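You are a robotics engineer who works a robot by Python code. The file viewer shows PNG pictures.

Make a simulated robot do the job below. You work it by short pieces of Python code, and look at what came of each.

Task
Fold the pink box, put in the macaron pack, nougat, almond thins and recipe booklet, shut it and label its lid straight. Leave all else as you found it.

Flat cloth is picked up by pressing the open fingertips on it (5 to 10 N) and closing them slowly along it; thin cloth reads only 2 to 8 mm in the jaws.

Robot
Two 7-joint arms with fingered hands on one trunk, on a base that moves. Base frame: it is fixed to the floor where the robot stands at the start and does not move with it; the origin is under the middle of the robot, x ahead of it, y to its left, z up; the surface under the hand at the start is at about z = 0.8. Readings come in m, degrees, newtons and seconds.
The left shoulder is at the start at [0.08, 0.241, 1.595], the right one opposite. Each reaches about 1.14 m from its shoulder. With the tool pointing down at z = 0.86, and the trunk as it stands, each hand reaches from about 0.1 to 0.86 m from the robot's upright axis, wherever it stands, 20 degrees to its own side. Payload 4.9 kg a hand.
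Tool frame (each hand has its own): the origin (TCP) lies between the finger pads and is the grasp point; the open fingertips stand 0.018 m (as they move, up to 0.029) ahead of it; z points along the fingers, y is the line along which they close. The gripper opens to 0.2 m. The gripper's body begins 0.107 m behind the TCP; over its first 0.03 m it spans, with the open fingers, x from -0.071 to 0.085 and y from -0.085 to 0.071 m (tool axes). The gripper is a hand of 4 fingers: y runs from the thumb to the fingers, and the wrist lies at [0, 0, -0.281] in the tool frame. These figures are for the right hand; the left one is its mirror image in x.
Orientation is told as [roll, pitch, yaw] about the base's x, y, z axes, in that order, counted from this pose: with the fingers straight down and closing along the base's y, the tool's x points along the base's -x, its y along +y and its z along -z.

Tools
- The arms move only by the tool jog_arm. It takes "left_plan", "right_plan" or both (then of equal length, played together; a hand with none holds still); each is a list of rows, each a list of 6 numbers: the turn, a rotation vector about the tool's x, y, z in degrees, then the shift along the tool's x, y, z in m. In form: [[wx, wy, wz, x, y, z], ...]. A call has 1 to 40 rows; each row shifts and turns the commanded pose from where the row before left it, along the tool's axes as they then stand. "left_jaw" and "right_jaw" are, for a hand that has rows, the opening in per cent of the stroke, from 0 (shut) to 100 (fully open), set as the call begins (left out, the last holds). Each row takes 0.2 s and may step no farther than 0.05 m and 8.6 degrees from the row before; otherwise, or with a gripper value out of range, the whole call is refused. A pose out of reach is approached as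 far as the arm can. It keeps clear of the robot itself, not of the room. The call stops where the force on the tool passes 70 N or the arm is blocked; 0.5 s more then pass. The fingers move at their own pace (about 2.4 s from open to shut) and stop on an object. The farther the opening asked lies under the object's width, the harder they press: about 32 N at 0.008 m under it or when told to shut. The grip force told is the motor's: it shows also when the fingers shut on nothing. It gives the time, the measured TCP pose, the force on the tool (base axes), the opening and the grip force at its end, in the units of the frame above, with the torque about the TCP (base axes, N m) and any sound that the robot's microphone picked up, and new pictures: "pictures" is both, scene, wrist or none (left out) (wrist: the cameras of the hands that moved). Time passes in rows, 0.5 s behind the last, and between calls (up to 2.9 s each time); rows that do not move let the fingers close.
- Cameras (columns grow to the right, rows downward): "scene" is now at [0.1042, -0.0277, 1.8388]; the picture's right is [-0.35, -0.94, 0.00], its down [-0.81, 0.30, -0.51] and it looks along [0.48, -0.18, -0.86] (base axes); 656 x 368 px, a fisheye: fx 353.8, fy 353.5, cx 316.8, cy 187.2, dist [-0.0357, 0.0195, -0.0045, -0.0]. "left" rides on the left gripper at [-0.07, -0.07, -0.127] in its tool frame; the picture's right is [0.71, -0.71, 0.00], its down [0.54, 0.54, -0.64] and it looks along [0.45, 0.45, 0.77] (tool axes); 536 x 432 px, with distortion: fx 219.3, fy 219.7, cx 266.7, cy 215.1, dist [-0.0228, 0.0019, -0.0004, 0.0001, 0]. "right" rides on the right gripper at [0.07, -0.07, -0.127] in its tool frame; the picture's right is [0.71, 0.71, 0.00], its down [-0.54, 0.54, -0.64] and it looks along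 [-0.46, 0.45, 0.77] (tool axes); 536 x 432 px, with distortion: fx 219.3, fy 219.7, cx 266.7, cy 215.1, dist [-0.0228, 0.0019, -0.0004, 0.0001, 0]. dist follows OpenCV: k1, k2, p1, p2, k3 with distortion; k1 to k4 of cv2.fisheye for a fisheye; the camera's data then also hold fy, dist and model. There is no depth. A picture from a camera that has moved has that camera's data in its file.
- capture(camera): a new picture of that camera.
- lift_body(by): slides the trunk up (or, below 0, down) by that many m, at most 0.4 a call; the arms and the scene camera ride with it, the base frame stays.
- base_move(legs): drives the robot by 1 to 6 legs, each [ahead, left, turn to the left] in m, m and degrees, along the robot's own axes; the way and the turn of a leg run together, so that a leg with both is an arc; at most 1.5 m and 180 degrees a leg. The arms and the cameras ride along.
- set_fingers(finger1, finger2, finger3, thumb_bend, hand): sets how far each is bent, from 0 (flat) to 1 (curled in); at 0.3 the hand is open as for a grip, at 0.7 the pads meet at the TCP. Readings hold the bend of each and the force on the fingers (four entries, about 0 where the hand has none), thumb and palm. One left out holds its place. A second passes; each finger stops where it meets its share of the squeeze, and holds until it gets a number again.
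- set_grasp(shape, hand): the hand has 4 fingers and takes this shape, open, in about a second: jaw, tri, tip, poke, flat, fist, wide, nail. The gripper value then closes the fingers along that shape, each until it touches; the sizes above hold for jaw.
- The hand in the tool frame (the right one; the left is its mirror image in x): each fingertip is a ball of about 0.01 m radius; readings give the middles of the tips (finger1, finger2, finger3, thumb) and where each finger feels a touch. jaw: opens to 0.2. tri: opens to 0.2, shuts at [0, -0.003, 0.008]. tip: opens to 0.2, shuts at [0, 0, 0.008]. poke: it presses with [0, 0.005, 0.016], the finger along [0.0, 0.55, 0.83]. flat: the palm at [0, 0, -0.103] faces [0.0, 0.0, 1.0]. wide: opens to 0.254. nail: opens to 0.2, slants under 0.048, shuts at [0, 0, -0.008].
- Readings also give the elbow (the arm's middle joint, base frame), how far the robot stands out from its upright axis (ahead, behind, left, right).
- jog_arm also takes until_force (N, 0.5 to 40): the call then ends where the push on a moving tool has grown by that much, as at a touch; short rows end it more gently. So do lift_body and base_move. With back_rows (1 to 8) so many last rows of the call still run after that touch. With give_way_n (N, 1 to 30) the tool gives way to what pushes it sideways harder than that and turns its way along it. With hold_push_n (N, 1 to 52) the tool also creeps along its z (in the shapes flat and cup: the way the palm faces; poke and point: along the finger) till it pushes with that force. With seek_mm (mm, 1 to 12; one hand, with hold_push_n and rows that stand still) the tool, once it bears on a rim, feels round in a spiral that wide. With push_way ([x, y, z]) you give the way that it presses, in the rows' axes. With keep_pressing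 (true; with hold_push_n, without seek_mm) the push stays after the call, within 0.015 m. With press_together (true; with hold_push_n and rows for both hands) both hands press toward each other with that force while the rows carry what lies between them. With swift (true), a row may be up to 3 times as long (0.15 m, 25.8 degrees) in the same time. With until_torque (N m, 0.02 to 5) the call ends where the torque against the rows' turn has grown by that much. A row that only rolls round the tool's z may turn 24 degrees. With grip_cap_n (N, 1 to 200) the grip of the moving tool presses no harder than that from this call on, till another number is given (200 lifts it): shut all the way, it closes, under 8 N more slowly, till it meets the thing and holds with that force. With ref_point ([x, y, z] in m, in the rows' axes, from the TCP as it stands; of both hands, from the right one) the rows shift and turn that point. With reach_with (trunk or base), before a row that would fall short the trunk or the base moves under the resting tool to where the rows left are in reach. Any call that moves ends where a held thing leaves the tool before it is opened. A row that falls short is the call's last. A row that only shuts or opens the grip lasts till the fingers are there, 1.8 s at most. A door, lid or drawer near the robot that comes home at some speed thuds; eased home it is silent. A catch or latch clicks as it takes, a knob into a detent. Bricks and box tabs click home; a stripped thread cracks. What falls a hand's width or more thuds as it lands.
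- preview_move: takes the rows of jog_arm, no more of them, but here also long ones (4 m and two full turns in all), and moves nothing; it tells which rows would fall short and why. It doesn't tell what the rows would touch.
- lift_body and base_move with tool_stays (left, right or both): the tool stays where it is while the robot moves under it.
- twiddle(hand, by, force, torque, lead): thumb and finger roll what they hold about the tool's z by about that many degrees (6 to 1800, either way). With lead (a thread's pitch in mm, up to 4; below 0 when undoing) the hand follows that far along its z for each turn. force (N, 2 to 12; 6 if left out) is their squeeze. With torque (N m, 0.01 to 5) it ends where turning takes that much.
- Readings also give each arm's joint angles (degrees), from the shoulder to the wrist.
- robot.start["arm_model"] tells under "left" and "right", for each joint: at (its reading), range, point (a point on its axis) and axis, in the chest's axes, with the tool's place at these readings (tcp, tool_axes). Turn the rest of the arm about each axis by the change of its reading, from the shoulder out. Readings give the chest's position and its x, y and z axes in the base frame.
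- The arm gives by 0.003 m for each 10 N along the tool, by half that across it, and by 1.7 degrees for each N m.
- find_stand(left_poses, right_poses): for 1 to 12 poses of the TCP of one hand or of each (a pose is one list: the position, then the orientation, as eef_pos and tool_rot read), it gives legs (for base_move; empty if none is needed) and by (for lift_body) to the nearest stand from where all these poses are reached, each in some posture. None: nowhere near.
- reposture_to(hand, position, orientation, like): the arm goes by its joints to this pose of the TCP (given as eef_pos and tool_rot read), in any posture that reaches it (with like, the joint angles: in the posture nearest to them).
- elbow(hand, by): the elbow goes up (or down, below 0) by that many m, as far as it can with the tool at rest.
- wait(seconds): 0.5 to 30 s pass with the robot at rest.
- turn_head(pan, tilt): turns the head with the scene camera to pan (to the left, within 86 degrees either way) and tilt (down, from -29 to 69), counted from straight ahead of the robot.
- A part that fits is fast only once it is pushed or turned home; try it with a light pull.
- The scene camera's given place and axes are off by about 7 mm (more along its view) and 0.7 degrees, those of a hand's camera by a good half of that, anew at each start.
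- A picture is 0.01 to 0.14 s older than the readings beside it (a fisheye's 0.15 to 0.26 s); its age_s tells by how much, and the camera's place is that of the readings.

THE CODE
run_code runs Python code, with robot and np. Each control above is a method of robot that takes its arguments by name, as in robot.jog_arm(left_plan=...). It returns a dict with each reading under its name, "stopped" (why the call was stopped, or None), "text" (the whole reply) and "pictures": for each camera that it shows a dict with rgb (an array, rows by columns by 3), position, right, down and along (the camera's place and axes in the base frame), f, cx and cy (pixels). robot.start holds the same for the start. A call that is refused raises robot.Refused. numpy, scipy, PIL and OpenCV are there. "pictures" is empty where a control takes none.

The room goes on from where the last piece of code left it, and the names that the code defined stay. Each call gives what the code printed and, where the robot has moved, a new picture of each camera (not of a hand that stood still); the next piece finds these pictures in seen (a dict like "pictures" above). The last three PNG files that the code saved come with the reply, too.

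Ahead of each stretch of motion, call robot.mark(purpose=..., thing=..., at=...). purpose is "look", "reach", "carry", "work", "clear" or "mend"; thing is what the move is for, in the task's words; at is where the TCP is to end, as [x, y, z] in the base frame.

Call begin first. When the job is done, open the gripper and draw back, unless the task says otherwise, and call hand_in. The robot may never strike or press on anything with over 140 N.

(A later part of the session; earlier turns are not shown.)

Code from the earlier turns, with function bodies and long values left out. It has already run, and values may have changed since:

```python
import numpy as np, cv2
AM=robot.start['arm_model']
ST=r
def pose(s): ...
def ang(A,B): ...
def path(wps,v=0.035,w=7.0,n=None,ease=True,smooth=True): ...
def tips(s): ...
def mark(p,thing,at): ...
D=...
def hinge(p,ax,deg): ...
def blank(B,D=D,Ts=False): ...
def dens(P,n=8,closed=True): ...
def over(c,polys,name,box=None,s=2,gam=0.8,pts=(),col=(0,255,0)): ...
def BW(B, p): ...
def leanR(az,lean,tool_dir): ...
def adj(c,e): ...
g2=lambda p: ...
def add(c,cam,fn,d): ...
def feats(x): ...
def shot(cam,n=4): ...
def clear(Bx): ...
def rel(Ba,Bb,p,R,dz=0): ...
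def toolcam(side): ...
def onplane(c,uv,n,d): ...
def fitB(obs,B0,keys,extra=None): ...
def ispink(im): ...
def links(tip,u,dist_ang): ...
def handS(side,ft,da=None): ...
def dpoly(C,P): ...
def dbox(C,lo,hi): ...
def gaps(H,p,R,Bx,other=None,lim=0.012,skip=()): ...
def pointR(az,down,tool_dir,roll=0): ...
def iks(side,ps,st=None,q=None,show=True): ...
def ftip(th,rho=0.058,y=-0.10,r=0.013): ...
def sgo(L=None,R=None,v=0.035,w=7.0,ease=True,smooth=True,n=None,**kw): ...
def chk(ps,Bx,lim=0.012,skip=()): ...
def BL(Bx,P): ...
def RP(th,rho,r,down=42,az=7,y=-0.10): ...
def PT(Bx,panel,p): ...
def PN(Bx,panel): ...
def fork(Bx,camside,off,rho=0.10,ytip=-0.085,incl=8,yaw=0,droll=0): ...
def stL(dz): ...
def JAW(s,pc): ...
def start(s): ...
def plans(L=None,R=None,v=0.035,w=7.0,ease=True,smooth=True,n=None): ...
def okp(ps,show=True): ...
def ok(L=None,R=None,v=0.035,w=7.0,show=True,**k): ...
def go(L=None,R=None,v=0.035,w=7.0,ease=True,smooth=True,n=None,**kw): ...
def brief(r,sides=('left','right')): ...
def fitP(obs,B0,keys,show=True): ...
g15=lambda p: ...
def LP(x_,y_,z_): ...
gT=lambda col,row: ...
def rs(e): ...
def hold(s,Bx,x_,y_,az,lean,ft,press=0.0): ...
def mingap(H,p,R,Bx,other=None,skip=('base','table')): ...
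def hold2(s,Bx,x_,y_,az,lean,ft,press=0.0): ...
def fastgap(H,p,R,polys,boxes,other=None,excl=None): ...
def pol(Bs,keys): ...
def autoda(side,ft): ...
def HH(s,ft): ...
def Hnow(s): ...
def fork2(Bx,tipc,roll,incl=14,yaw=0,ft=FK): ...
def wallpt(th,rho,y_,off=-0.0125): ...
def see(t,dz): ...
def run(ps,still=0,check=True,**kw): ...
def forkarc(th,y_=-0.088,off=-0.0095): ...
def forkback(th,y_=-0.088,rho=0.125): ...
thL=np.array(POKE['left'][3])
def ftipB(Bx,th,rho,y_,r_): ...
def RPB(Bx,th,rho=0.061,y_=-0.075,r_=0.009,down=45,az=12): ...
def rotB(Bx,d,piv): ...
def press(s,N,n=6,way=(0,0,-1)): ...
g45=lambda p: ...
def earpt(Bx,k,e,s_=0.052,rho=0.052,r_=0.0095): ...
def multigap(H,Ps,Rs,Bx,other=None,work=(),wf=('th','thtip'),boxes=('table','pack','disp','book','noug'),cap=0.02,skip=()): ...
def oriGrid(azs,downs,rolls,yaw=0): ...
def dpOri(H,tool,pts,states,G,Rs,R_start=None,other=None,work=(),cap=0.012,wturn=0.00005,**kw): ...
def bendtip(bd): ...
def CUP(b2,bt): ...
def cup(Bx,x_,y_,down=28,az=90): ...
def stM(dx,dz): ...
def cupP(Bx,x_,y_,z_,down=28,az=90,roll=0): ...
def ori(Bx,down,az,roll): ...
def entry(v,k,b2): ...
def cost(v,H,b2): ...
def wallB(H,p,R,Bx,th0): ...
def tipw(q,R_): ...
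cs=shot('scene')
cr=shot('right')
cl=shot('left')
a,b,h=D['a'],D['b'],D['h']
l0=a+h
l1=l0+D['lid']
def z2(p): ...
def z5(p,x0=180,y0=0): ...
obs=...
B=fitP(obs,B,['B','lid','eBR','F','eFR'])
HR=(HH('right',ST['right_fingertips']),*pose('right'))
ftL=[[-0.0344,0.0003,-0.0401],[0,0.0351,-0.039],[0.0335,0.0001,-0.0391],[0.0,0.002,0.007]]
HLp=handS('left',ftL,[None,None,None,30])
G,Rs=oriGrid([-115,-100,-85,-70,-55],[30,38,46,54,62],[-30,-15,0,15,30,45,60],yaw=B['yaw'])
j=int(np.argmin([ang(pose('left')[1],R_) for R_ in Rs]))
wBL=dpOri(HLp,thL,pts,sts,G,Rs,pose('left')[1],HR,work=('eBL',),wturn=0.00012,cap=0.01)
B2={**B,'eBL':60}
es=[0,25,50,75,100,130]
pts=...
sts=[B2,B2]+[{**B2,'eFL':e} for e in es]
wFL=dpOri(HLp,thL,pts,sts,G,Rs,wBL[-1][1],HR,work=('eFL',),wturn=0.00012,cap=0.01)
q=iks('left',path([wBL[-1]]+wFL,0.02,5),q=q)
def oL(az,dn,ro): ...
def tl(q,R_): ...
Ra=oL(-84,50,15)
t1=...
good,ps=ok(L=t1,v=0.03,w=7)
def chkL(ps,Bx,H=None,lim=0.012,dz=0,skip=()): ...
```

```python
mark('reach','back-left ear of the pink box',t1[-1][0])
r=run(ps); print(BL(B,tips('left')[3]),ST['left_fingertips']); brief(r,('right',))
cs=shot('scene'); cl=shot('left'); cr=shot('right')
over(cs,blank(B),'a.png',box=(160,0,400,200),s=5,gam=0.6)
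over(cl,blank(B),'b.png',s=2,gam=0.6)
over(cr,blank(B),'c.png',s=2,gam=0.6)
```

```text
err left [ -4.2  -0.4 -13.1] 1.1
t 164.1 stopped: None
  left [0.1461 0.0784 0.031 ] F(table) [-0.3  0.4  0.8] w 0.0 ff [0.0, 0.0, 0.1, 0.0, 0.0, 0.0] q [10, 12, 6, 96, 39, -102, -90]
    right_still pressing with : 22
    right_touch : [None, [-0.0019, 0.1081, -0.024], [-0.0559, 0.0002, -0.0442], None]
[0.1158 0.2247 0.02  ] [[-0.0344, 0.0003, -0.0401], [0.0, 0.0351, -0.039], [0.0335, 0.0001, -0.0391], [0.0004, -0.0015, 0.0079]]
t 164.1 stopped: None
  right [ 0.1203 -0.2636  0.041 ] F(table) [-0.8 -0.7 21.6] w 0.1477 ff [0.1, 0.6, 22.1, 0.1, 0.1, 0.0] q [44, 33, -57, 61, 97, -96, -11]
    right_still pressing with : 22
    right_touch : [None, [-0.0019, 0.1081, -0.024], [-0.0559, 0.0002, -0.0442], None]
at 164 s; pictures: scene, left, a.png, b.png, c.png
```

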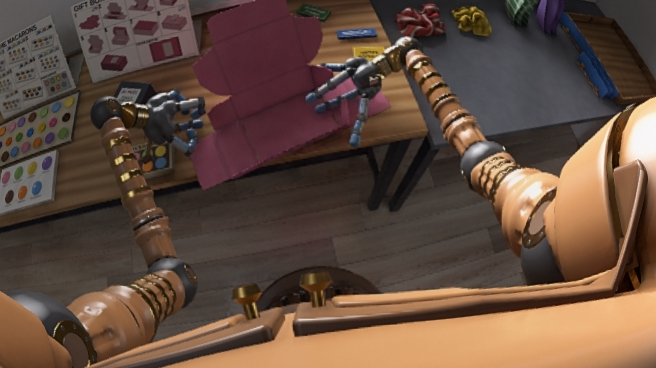

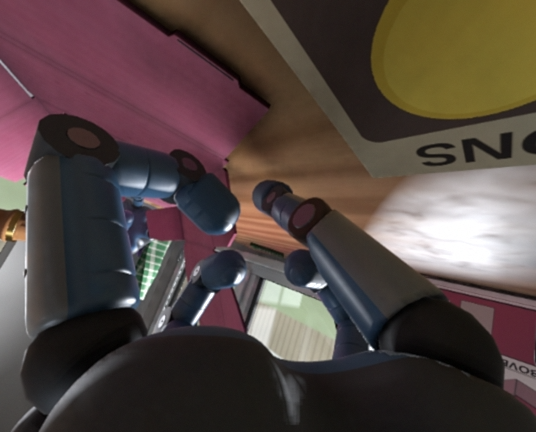

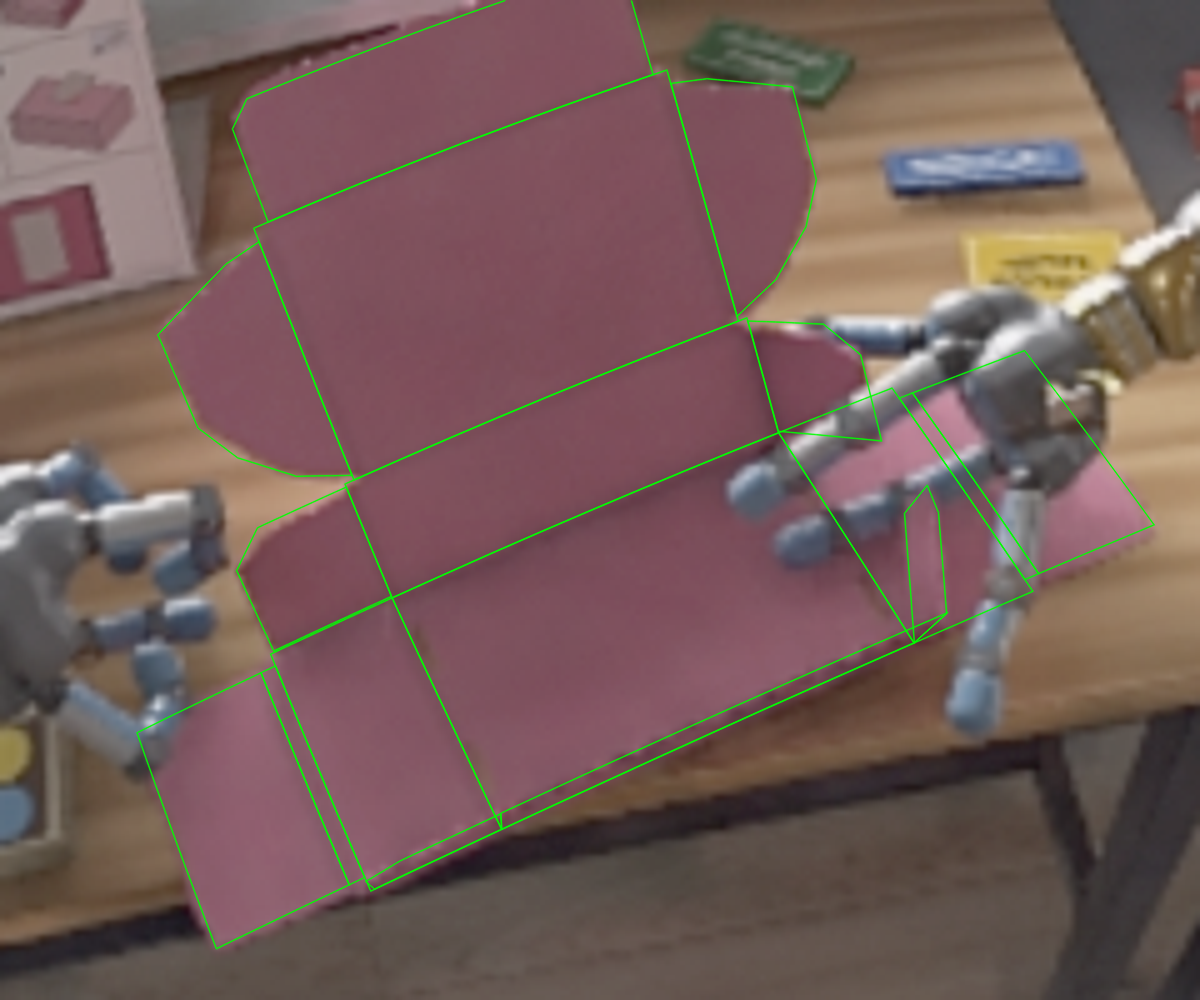

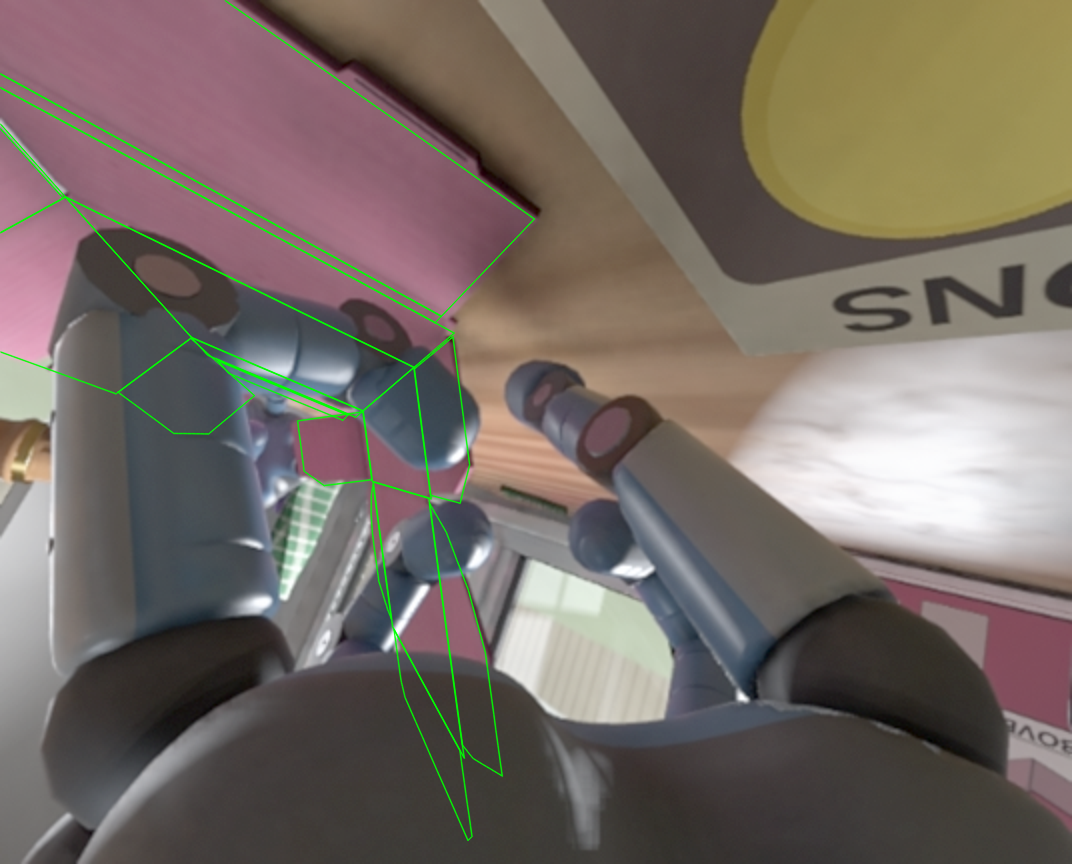

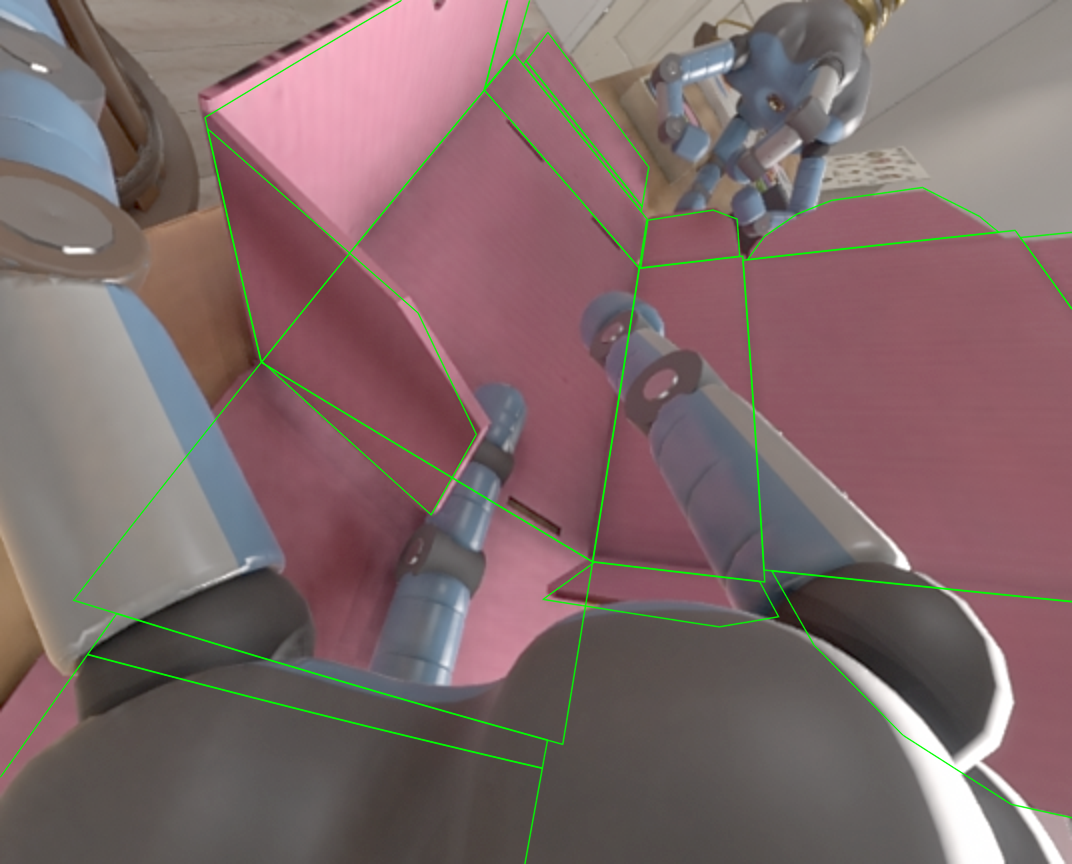

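```python
thL=np.array([0.0004,-0.001,0.0078]); ftL[3]=list(thL); HLp=handS('left',ftL,[None,None,None,30])
HR=(HH('right',ST['right_fingertips']),*pose('right'))
es=[0,25,50,75,100,127]
Os=[oL(-85,47,15),oL(-83,46,16),oL(-76,46,22),oL(-72,46,24),oL(-70,46,24),oL(-70,46,22)]
wp=[tl([0.120,0.198,0.030],oL(-85,49,15))]+[(earpt(B,'eBL',e,s_=0.056,rho=0.046,r_=0.0095 if e else 0.013)-R_@thL,R_) for e,R_ in zip(es,Os)]
for (p,R),e in zip(wp,[0]+es): print(e,gaps(HLp,p,R,{**B,'eBL':e},HR,lim=0.012))
good,ps=ok(L=wp,v=0.016,w=5)
mark('work','back-left ear of the pink box',wp[-1][0])
r=run(ps); print(BL(B,tips('left')[3])); brief(r,('right',))
cs=shot('scene'); cl=shot('left'); cr=shot('right')
over(cs,blank({**B,'eBL':127}),'a.png',box=(160,0,400,200),s=5,gam=0.6)
over(cr,blank({**B,'eBL':127}),'c.png',s=2,gam=0.6)
```

```text
0 {'eBL:th': 8, 'eBL:thtip': 6}
0 {'eBL:th': -2, 'eBL:thtip': 0}
25 {'eBL:th': -1, 'eBL:thtip': -4}
50 {'eBL:th': 2, 'eBL:thtip': -4, 'wL:f3': 9}
75 {'eBL:th': 4, 'eBL:thtip': -4, 'wL:f3': 9}
100 {'eBL:th': 5, 'eBL:thtip': -3}
127 {'eBL:th': 5, 'eBL:thtip': -3, 'wL:f3': 9}
{'left': 13} ['every row is in reach']
t 166.0 stopped: stopped in row 8 (right hand): the held thing left the tool; the commanded pose is now the measured one
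  left [0.1347 0.0234 0.0615] F(table) [-0.5  0.4 -1. ] w 0.0 ff [0.1, 0.0, 0.1, 0.0, 0.9, 0.1] q [6, 8, 5, 103, 43, -98, -85]
    left_touch : [None, None, None, [-0.0056, 0.0059, 0.008]]
    right_still pressing with : 22
    right_touch : [None, None, [-0.0549, -0.0008, -0.0432], None]
[0.0906 0.173  0.0499]
t 166.0 stopped: stopped in row 8 (right hand): the held thing left the tool; the commanded pose is now the measured one
  right [ 0.1205 -0.2635  0.0408] F(table) [-1.3 -1.6 20.9] w 0.1477 ff [0.1, 0.2, 21.5, 0.1, 0.0, 0.0] q [44, 33, -57, 61, 97, -96, -11]
    left_touch : [None, None, None, [-0.0056, 0.0059, 0.008]]
    right_still pressing with : 22
    right_touch : [None, None, [-0.0549, -0.0008, -0.0432], None]
at 166 s; pictures: scene, left, a.png, c.png
```

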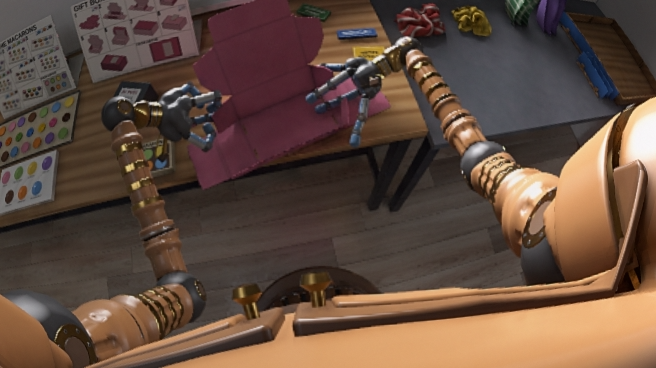

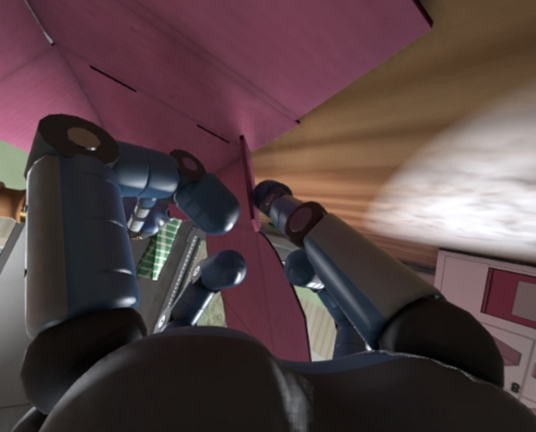

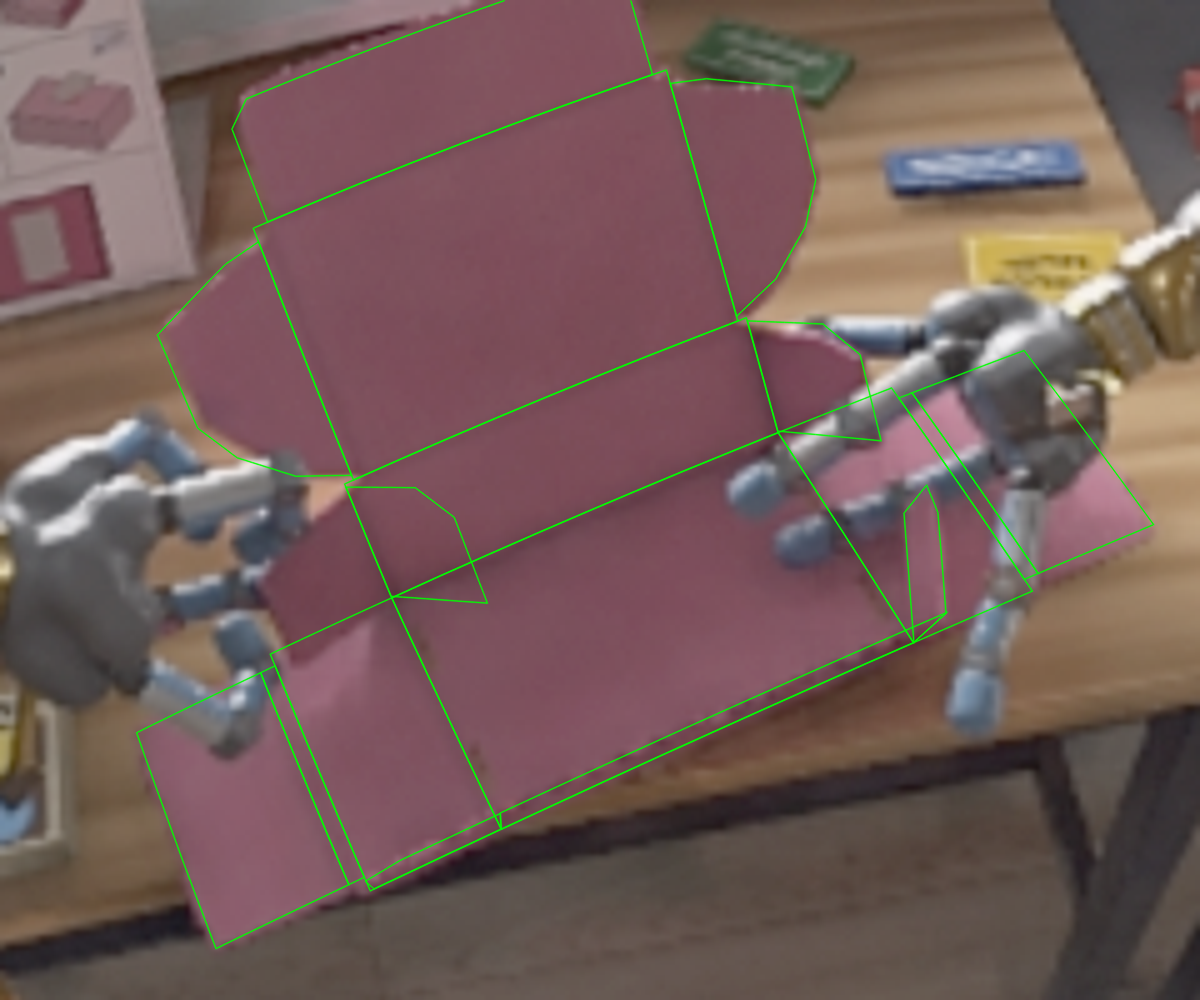

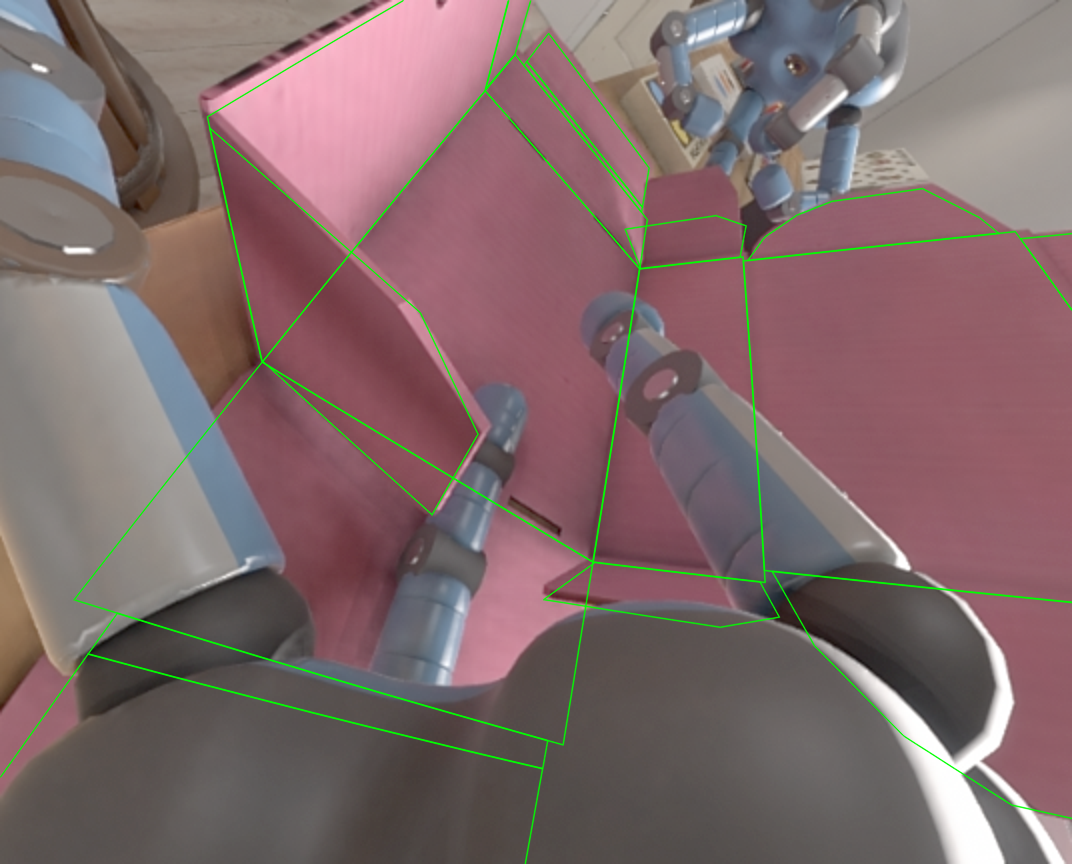

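```python
def runon(ps,tries=3,**kw):
    "run; go on where the false 'held thing' stop broke off"
    import re
    for t in range(tries):
        r=run(ps,**kw)
        if r['stopped'] is None or 'held thing' not in r['stopped']: return r
        s=next(iter(ps)); p,R=pose(s); k=int(re.search(r'row (\d+)',r['stopped']).group(1))
        d=[np.linalg.norm(q-p)+ang(Q,R)*0.002 if i<=k else 9 for i,(q,Q) in enumerate(ps[s])]; j=int(np.argmin(d))+1
        if j>=len(ps[s]): j=len(ps[s])-1
        ps={s_:x[j:] for s_,x in ps.items()}
    return r
good,ps=ok(L=wp[3:],v=0.016,w=5)
r=runon(ps); print(BL(B,tips('left')[3])); brief(r,('right',))
cs=shot('scene'); cl=shot('left'); cr=shot('right')
over(cs,blank({**B,'eBL':127}),'a.png',box=(160,0,400,200),s=5,gam=0.6)
over(cr,blank({**B,'eBL':127}),'c.png',s=2,gam=0.6)
```

```text
{'left': 8} ['every row is in reach']
t 167.0 stopped: stopped in row 2 (right hand): the held thing left the tool; the commanded pose is now the measured one
  left [0.1329 0.0244 0.0604] F(table) [ 0.3  0.8 -0.4] w 0.0 ff [0.1, 0.1, 0.0, 0.1, 0.8, 0.0] q [6, 8, 5, 104, 42, -98, -84]
    left_touch : [None, None, None, [-0.0056, 0.0066, 0.0073]]
    right_still pressing with : 22
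    right_touch : [None, [-0.0012, 0.1062, -0.0231], [-0.0547, 0.0004, -0.0443], None]
t 168.0 stopped: stopped in row 3 (right hand): the held thing left the tool; the commanded pose is now the measured one
  left [0.1214 0.0121 0.0659] F(table) [0.  0.3 0.1] w 0.0 ff [0.0, 0.0, 0.0, 0.0, 0.8, 0.0] q [5, 4, 4, 109, 41, -95, -83]
    left_touch : [None, None, None, [-0.0044, 0.0076, 0.0097]]
    right_still pressing with : 22
    right_touch : [None, None, [-0.0554, 0.0007, -0.0435], None]
t 168.9 stopped: stopped in row 3 (right hand): the held thing left the tool; the commanded pose is now the measured one
  left [ 0.1136 -0.0006  0.0723] F(table) [-0.3 -0.5  0. ] w 0.0 ff [0.0, 0.1, 0.0, 0.0, 0.5, 0.1] q [4, 2, 4, 112, 39, -92, -81]
    left_touch : [None, None, None, [-0.0025, 0.0096, 0.0105]]
    right_still pressing with : 22
    right_touch : [None, [-0.0012, 0.1072, -0.0227], [-0.0552, -0.0006, -0.0431], None]
[0.0646 0.1546 0.063 ]
t 168.9 stopped: stopped in row 3 (right hand): the held thing left the tool; the commanded pose is now the measured one
  right [ 0.1205 -0.2636  0.0408] F(table) [-0.4 -0.7 21. ] w 0.1477 ff [0.0, 0.2, 21.7, 0.1, 0.1, 0.0] q [44, 33, -57, 61, 97, -97, -11]
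    left_touch : [None, None, None, [-0.0025, 0.0096, 0.0105]]
    right_still pressing with : 22
    right_touch : [None, [-0.0012, 0.1072, -0.0227], [-0.0552, -0.0006, -0.0431], None]
at 169 s; pictures: scene, left, a.png, c.png
```

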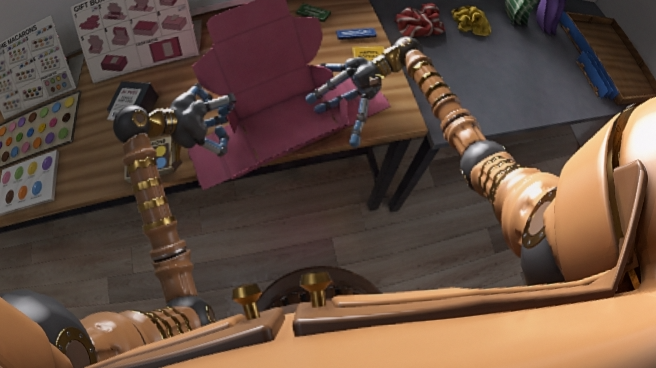

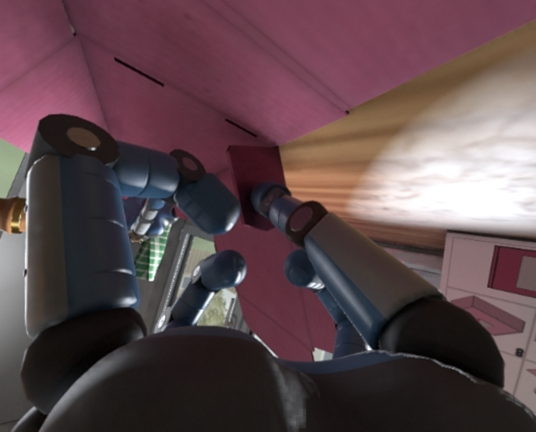

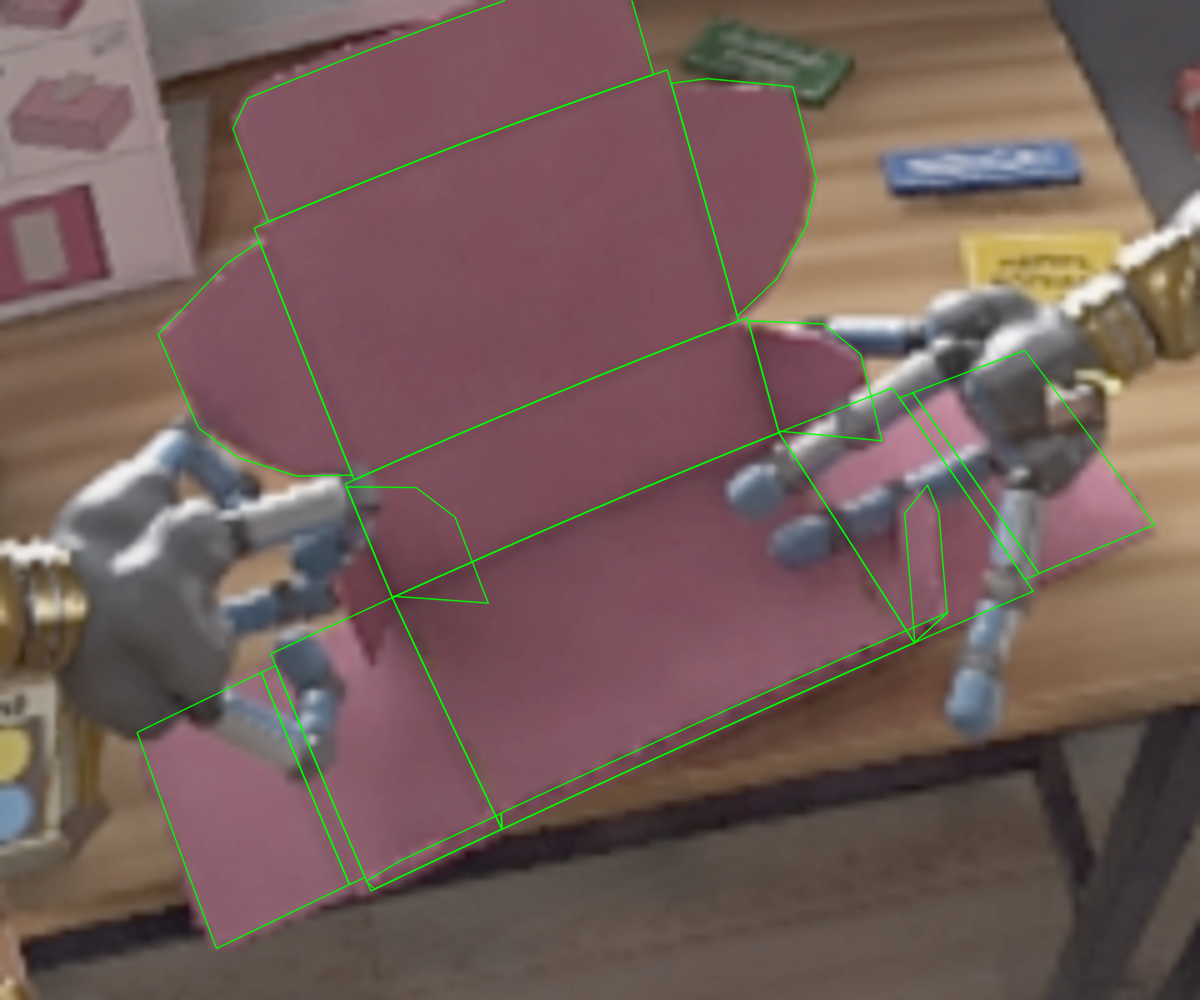

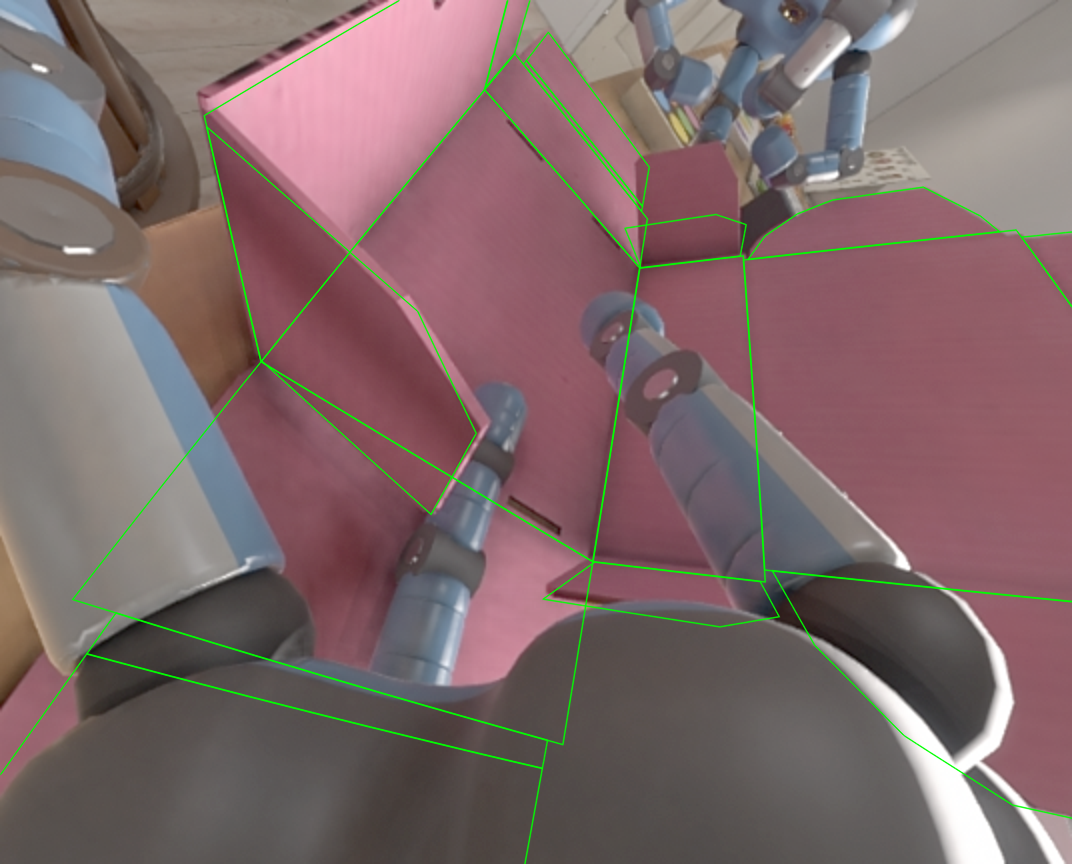

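```python
good,ps=ok(L=wp[4:],v=0.02,w=5,ease=False)
r=runon(ps); print(BL(B,tips('left')[3])); brief(r,('right',))
cs=shot('scene'); cl=shot('left'); cr=shot('right')
over(cs,blank({**B,'eBL':127}),'a.png',box=(160,0,400,200),s=5,gam=0.6)
over(cr,blank({**B,'eBL':127}),'c.png',s=2,gam=0.6)
```

```text
{'left': 4} ['every row is in reach']
  err left [-1.7 -1.   0.2] 0.0
t 171.0 stopped: None
  left [ 0.1221 -0.0618  0.0754] F(table) [ 0.3 -0.1  0.4] w 0.0 ff [0.1, 0.0, 0.1, 0.1, 0.7, 0.0] q [0, 1, -1, 113, 34, -85, -70]
    left_touch : [None, None, None, [0.0065, -0.0002, 0.0187]]
    right_still pressing with : 22
    right_touch : [None, [-0.0009, 0.1078, -0.0236], [-0.0545, 0.0, -0.0445], None]
[0.058  0.0938 0.0662]
t 171.0 stopped: None
  right [ 0.1202 -0.2637  0.0408] F(table) [-0.4 -0.3 21.6] w 0.1477 ff [0.0, 0.9, 22.4, 0.0, 0.0, 0.0] q [44, 33, -57, 61, 97, -97, -11]
    left_touch : [None, None, None, [0.0065, -0.0002, 0.0187]]
    right_still pressing with : 22
    right_touch : [None, [-0.0009, 0.1078, -0.0236], [-0.0545, 0.0, -0.0445], None]
at 171 s; pictures: scene, left, a.png, c.png
```

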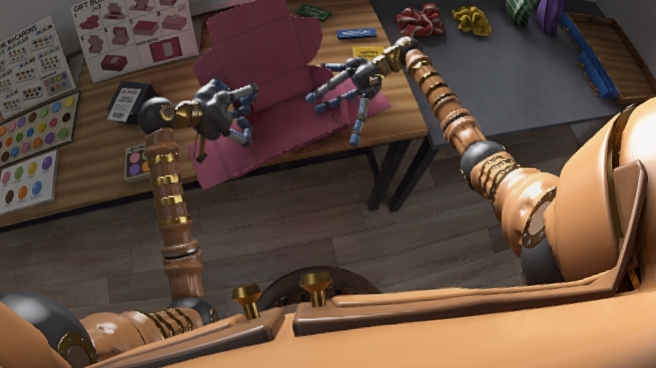

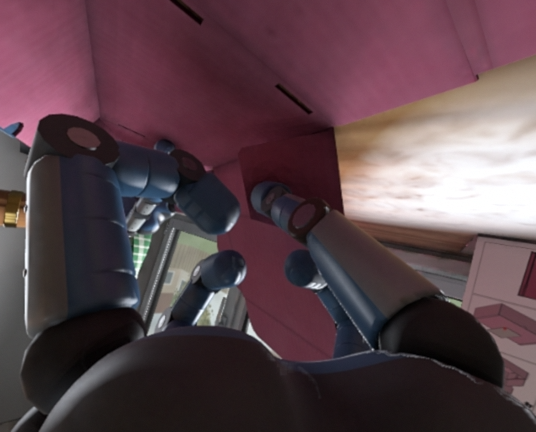

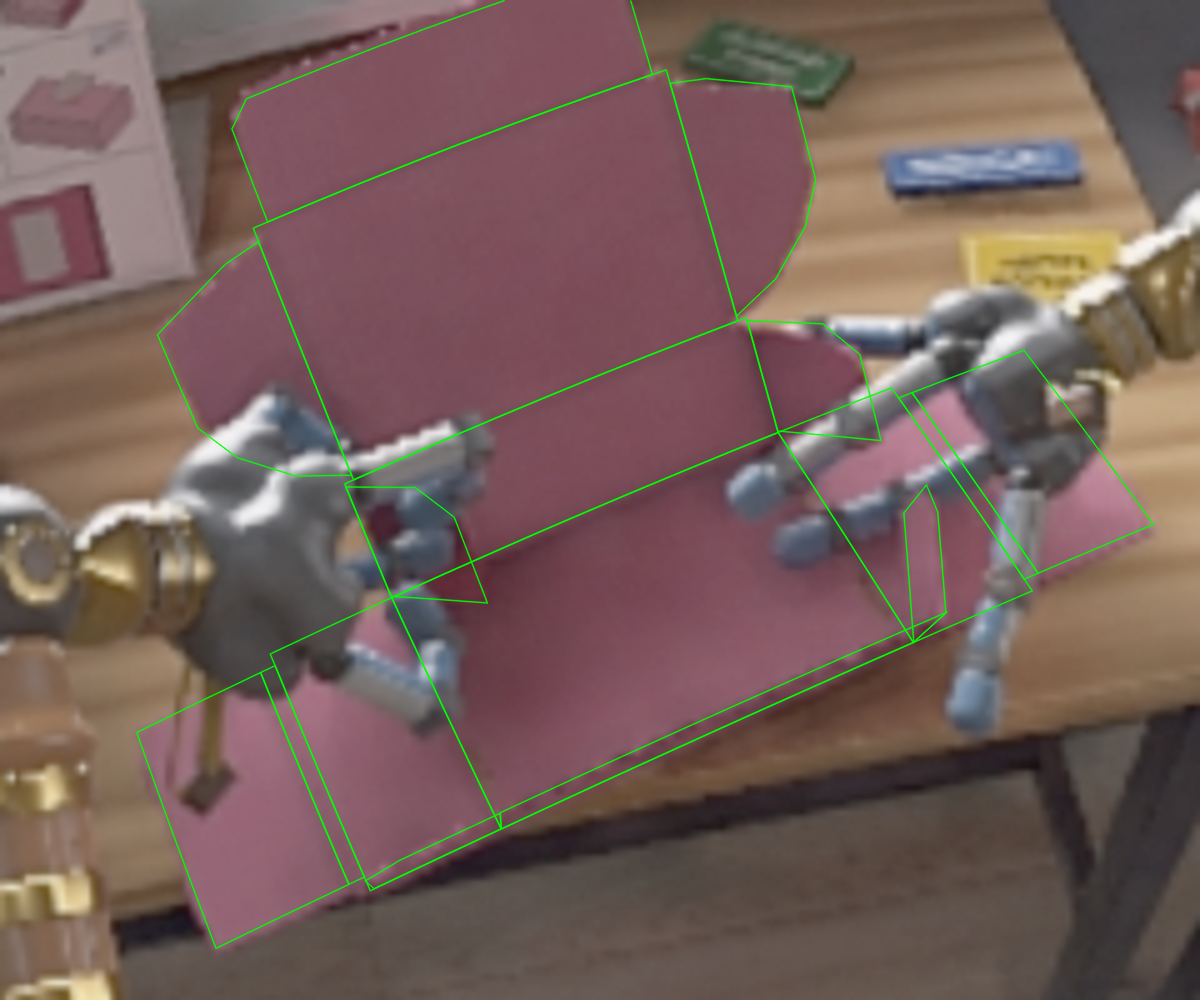

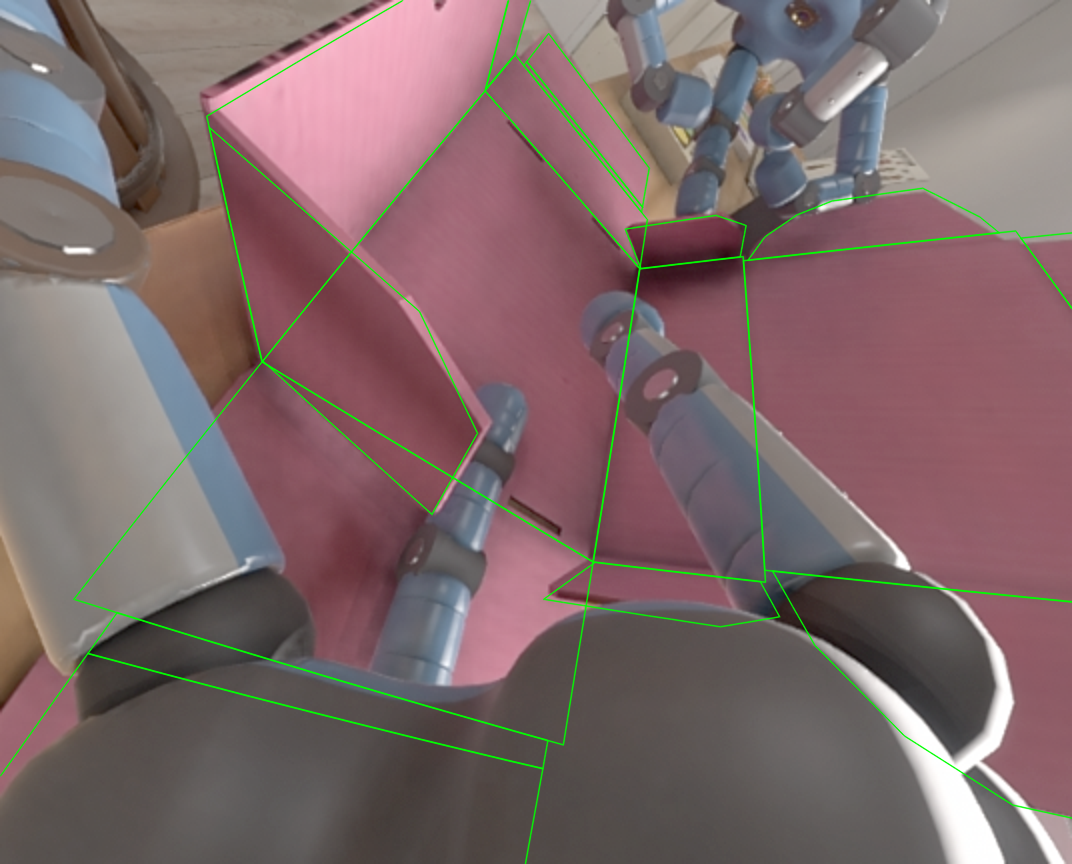

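```python
B['eBL']=62
Rb=oL(-70,50,0)
es=[0,25,50,75,100,132]
t2=[tl([0.050,0.125,0.072],oL(-70,46,22)),tl([0.025,0.175,0.078],oL(-70,48,16)),tl([-0.07,0.215,0.07],oL(-70,50,5)),tl([-0.118,0.212,0.055],Rb),tl([-0.119,0.182,0.044],Rb)]
wf=[(earpt(B,'eFL',e,s_=0.056,rho=0.047,r_=0.0095)-Rb@thL,Rb) for e in es]
good,ps=ok(L=t2,v=0.03,w=6); chkL(ps,B)
for (p,R),e in zip(wf,es): print(e,gaps(HLp,p,R,{**B,'eFL':e},HR,lim=0.012))
q=iks('left',path([pose('left')]+t2+wf,0.02,5))
```

```text
{'left': 11} ['every row is in reach']
0 {'eBL:th': -5}
1 {'eBL:th': -5, 'eBL:thtip': 9}
2 {'eBL:th': 5, 'eBL:thtip': -1}
9 {'eFL:th': 9, 'eFL:thtip': 6}
10 {'eFL:th': 9, 'eFL:thtip': 7}
0 {'eFL:th': -2, 'eFL:thtip': -3}
25 {'eFL:th': 2, 'eFL:thtip': -3}
50 {'eFL:th': 4, 'eFL:thtip': -3}
75 {'eFL:th': 5, 'eFL:thtip': -4}
100 {'eFL:th': 4, 'eFL:thtip': -4}
132 {'eFL:f1tip': 9, 'eFL:th': 1, 'eFL:thtip': -4}
left ik [  1. -10.  -8. 125.  27. -87. -43.] err 0.0001
at 171 s; pictures: scene
```

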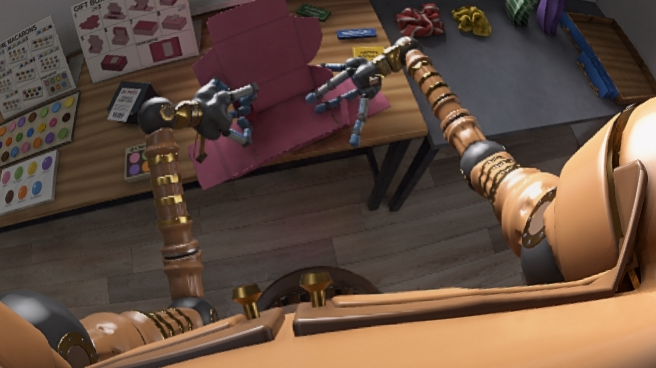

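```python
mark('reach','front-left ear of the pink box',t2[-1][0])
r=runon(ps); print(BL(B,tips('left')[3]))
if r['stopped'] is None and max(r['left_finger forces'])<1.5:
    mark('work','front-left ear of the pink box',wf[-1][0])
    good,ps=ok(L=wf,v=0.016,w=5)
    r=runon(ps); print(BL(B,tips('left')[3])); brief(r,('right',))
cs=shot('scene'); cl=shot('left'); cr=shot('right')
over(cs,blank({**B,'eFL':132}),'a.png',box=(160,0,400,200),s=5,gam=0.6)
over(cr,blank({**B,'eFL':132}),'c.png',s=2,gam=0.6)
```

```text
err left [-1.5  0.9 -0.5] 0.1
t 173.6 stopped: None
  left [-0.0724 -0.0215  0.0541] F(table) [-0.3 -0.2  0.6] w 0.0 ff [0.1, 0.1, 0.0, 0.0, 0.1, 0.0] q [5, -24, 0, 134, 34, -87, -55]
    right_still pressing with : 22
    right_touch : [None, [-0.0012, 0.1077, -0.0236], [-0.0552, -0.0003, -0.0437], None]
[-0.1194  0.1819  0.0438]
{'left': 11} ['every row is in reach']
  err left [ 3.3  1.7 -0.7] 0.1
t 176.0 stopped: None
  left [ 0.0192 -0.0922  0.071 ] F(table) [0.4 0.1 0.7] w 0.0 ff [0.0, 0.1, 0.0, 0.0, 0.6, 0.0] q [0, -10, -7, 126, 28, -87, -43]
    left_touch : [None, None, None, [-0.0058, 0.0003, 0.0198]]
    right_still pressing with : 22
    right_touch : [None, [-0.0011, 0.1078, -0.0225], [-0.0545, -0.0007, -0.0442], None]
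[-0.0495  0.0906  0.0625]
t 176.0 stopped: None
  right [ 0.1202 -0.2637  0.0407] F(table) [-1.1  0.2 22.5] w 0.1477 ff [0.0, 0.8, 23.1, 0.0, 0.0, 0.0] q [44, 33, -57, 61, 97, -96, -11]
    left_touch : [None, None, None, [-0.0058, 0.0003, 0.0198]]
    right_still pressing with : 22
    right_touch : [None, [-0.0011, 0.1078, -0.0225], [-0.0545, -0.0007, -0.0442], None]
at 176 s; pictures: scene, left, a.png, c.png
```

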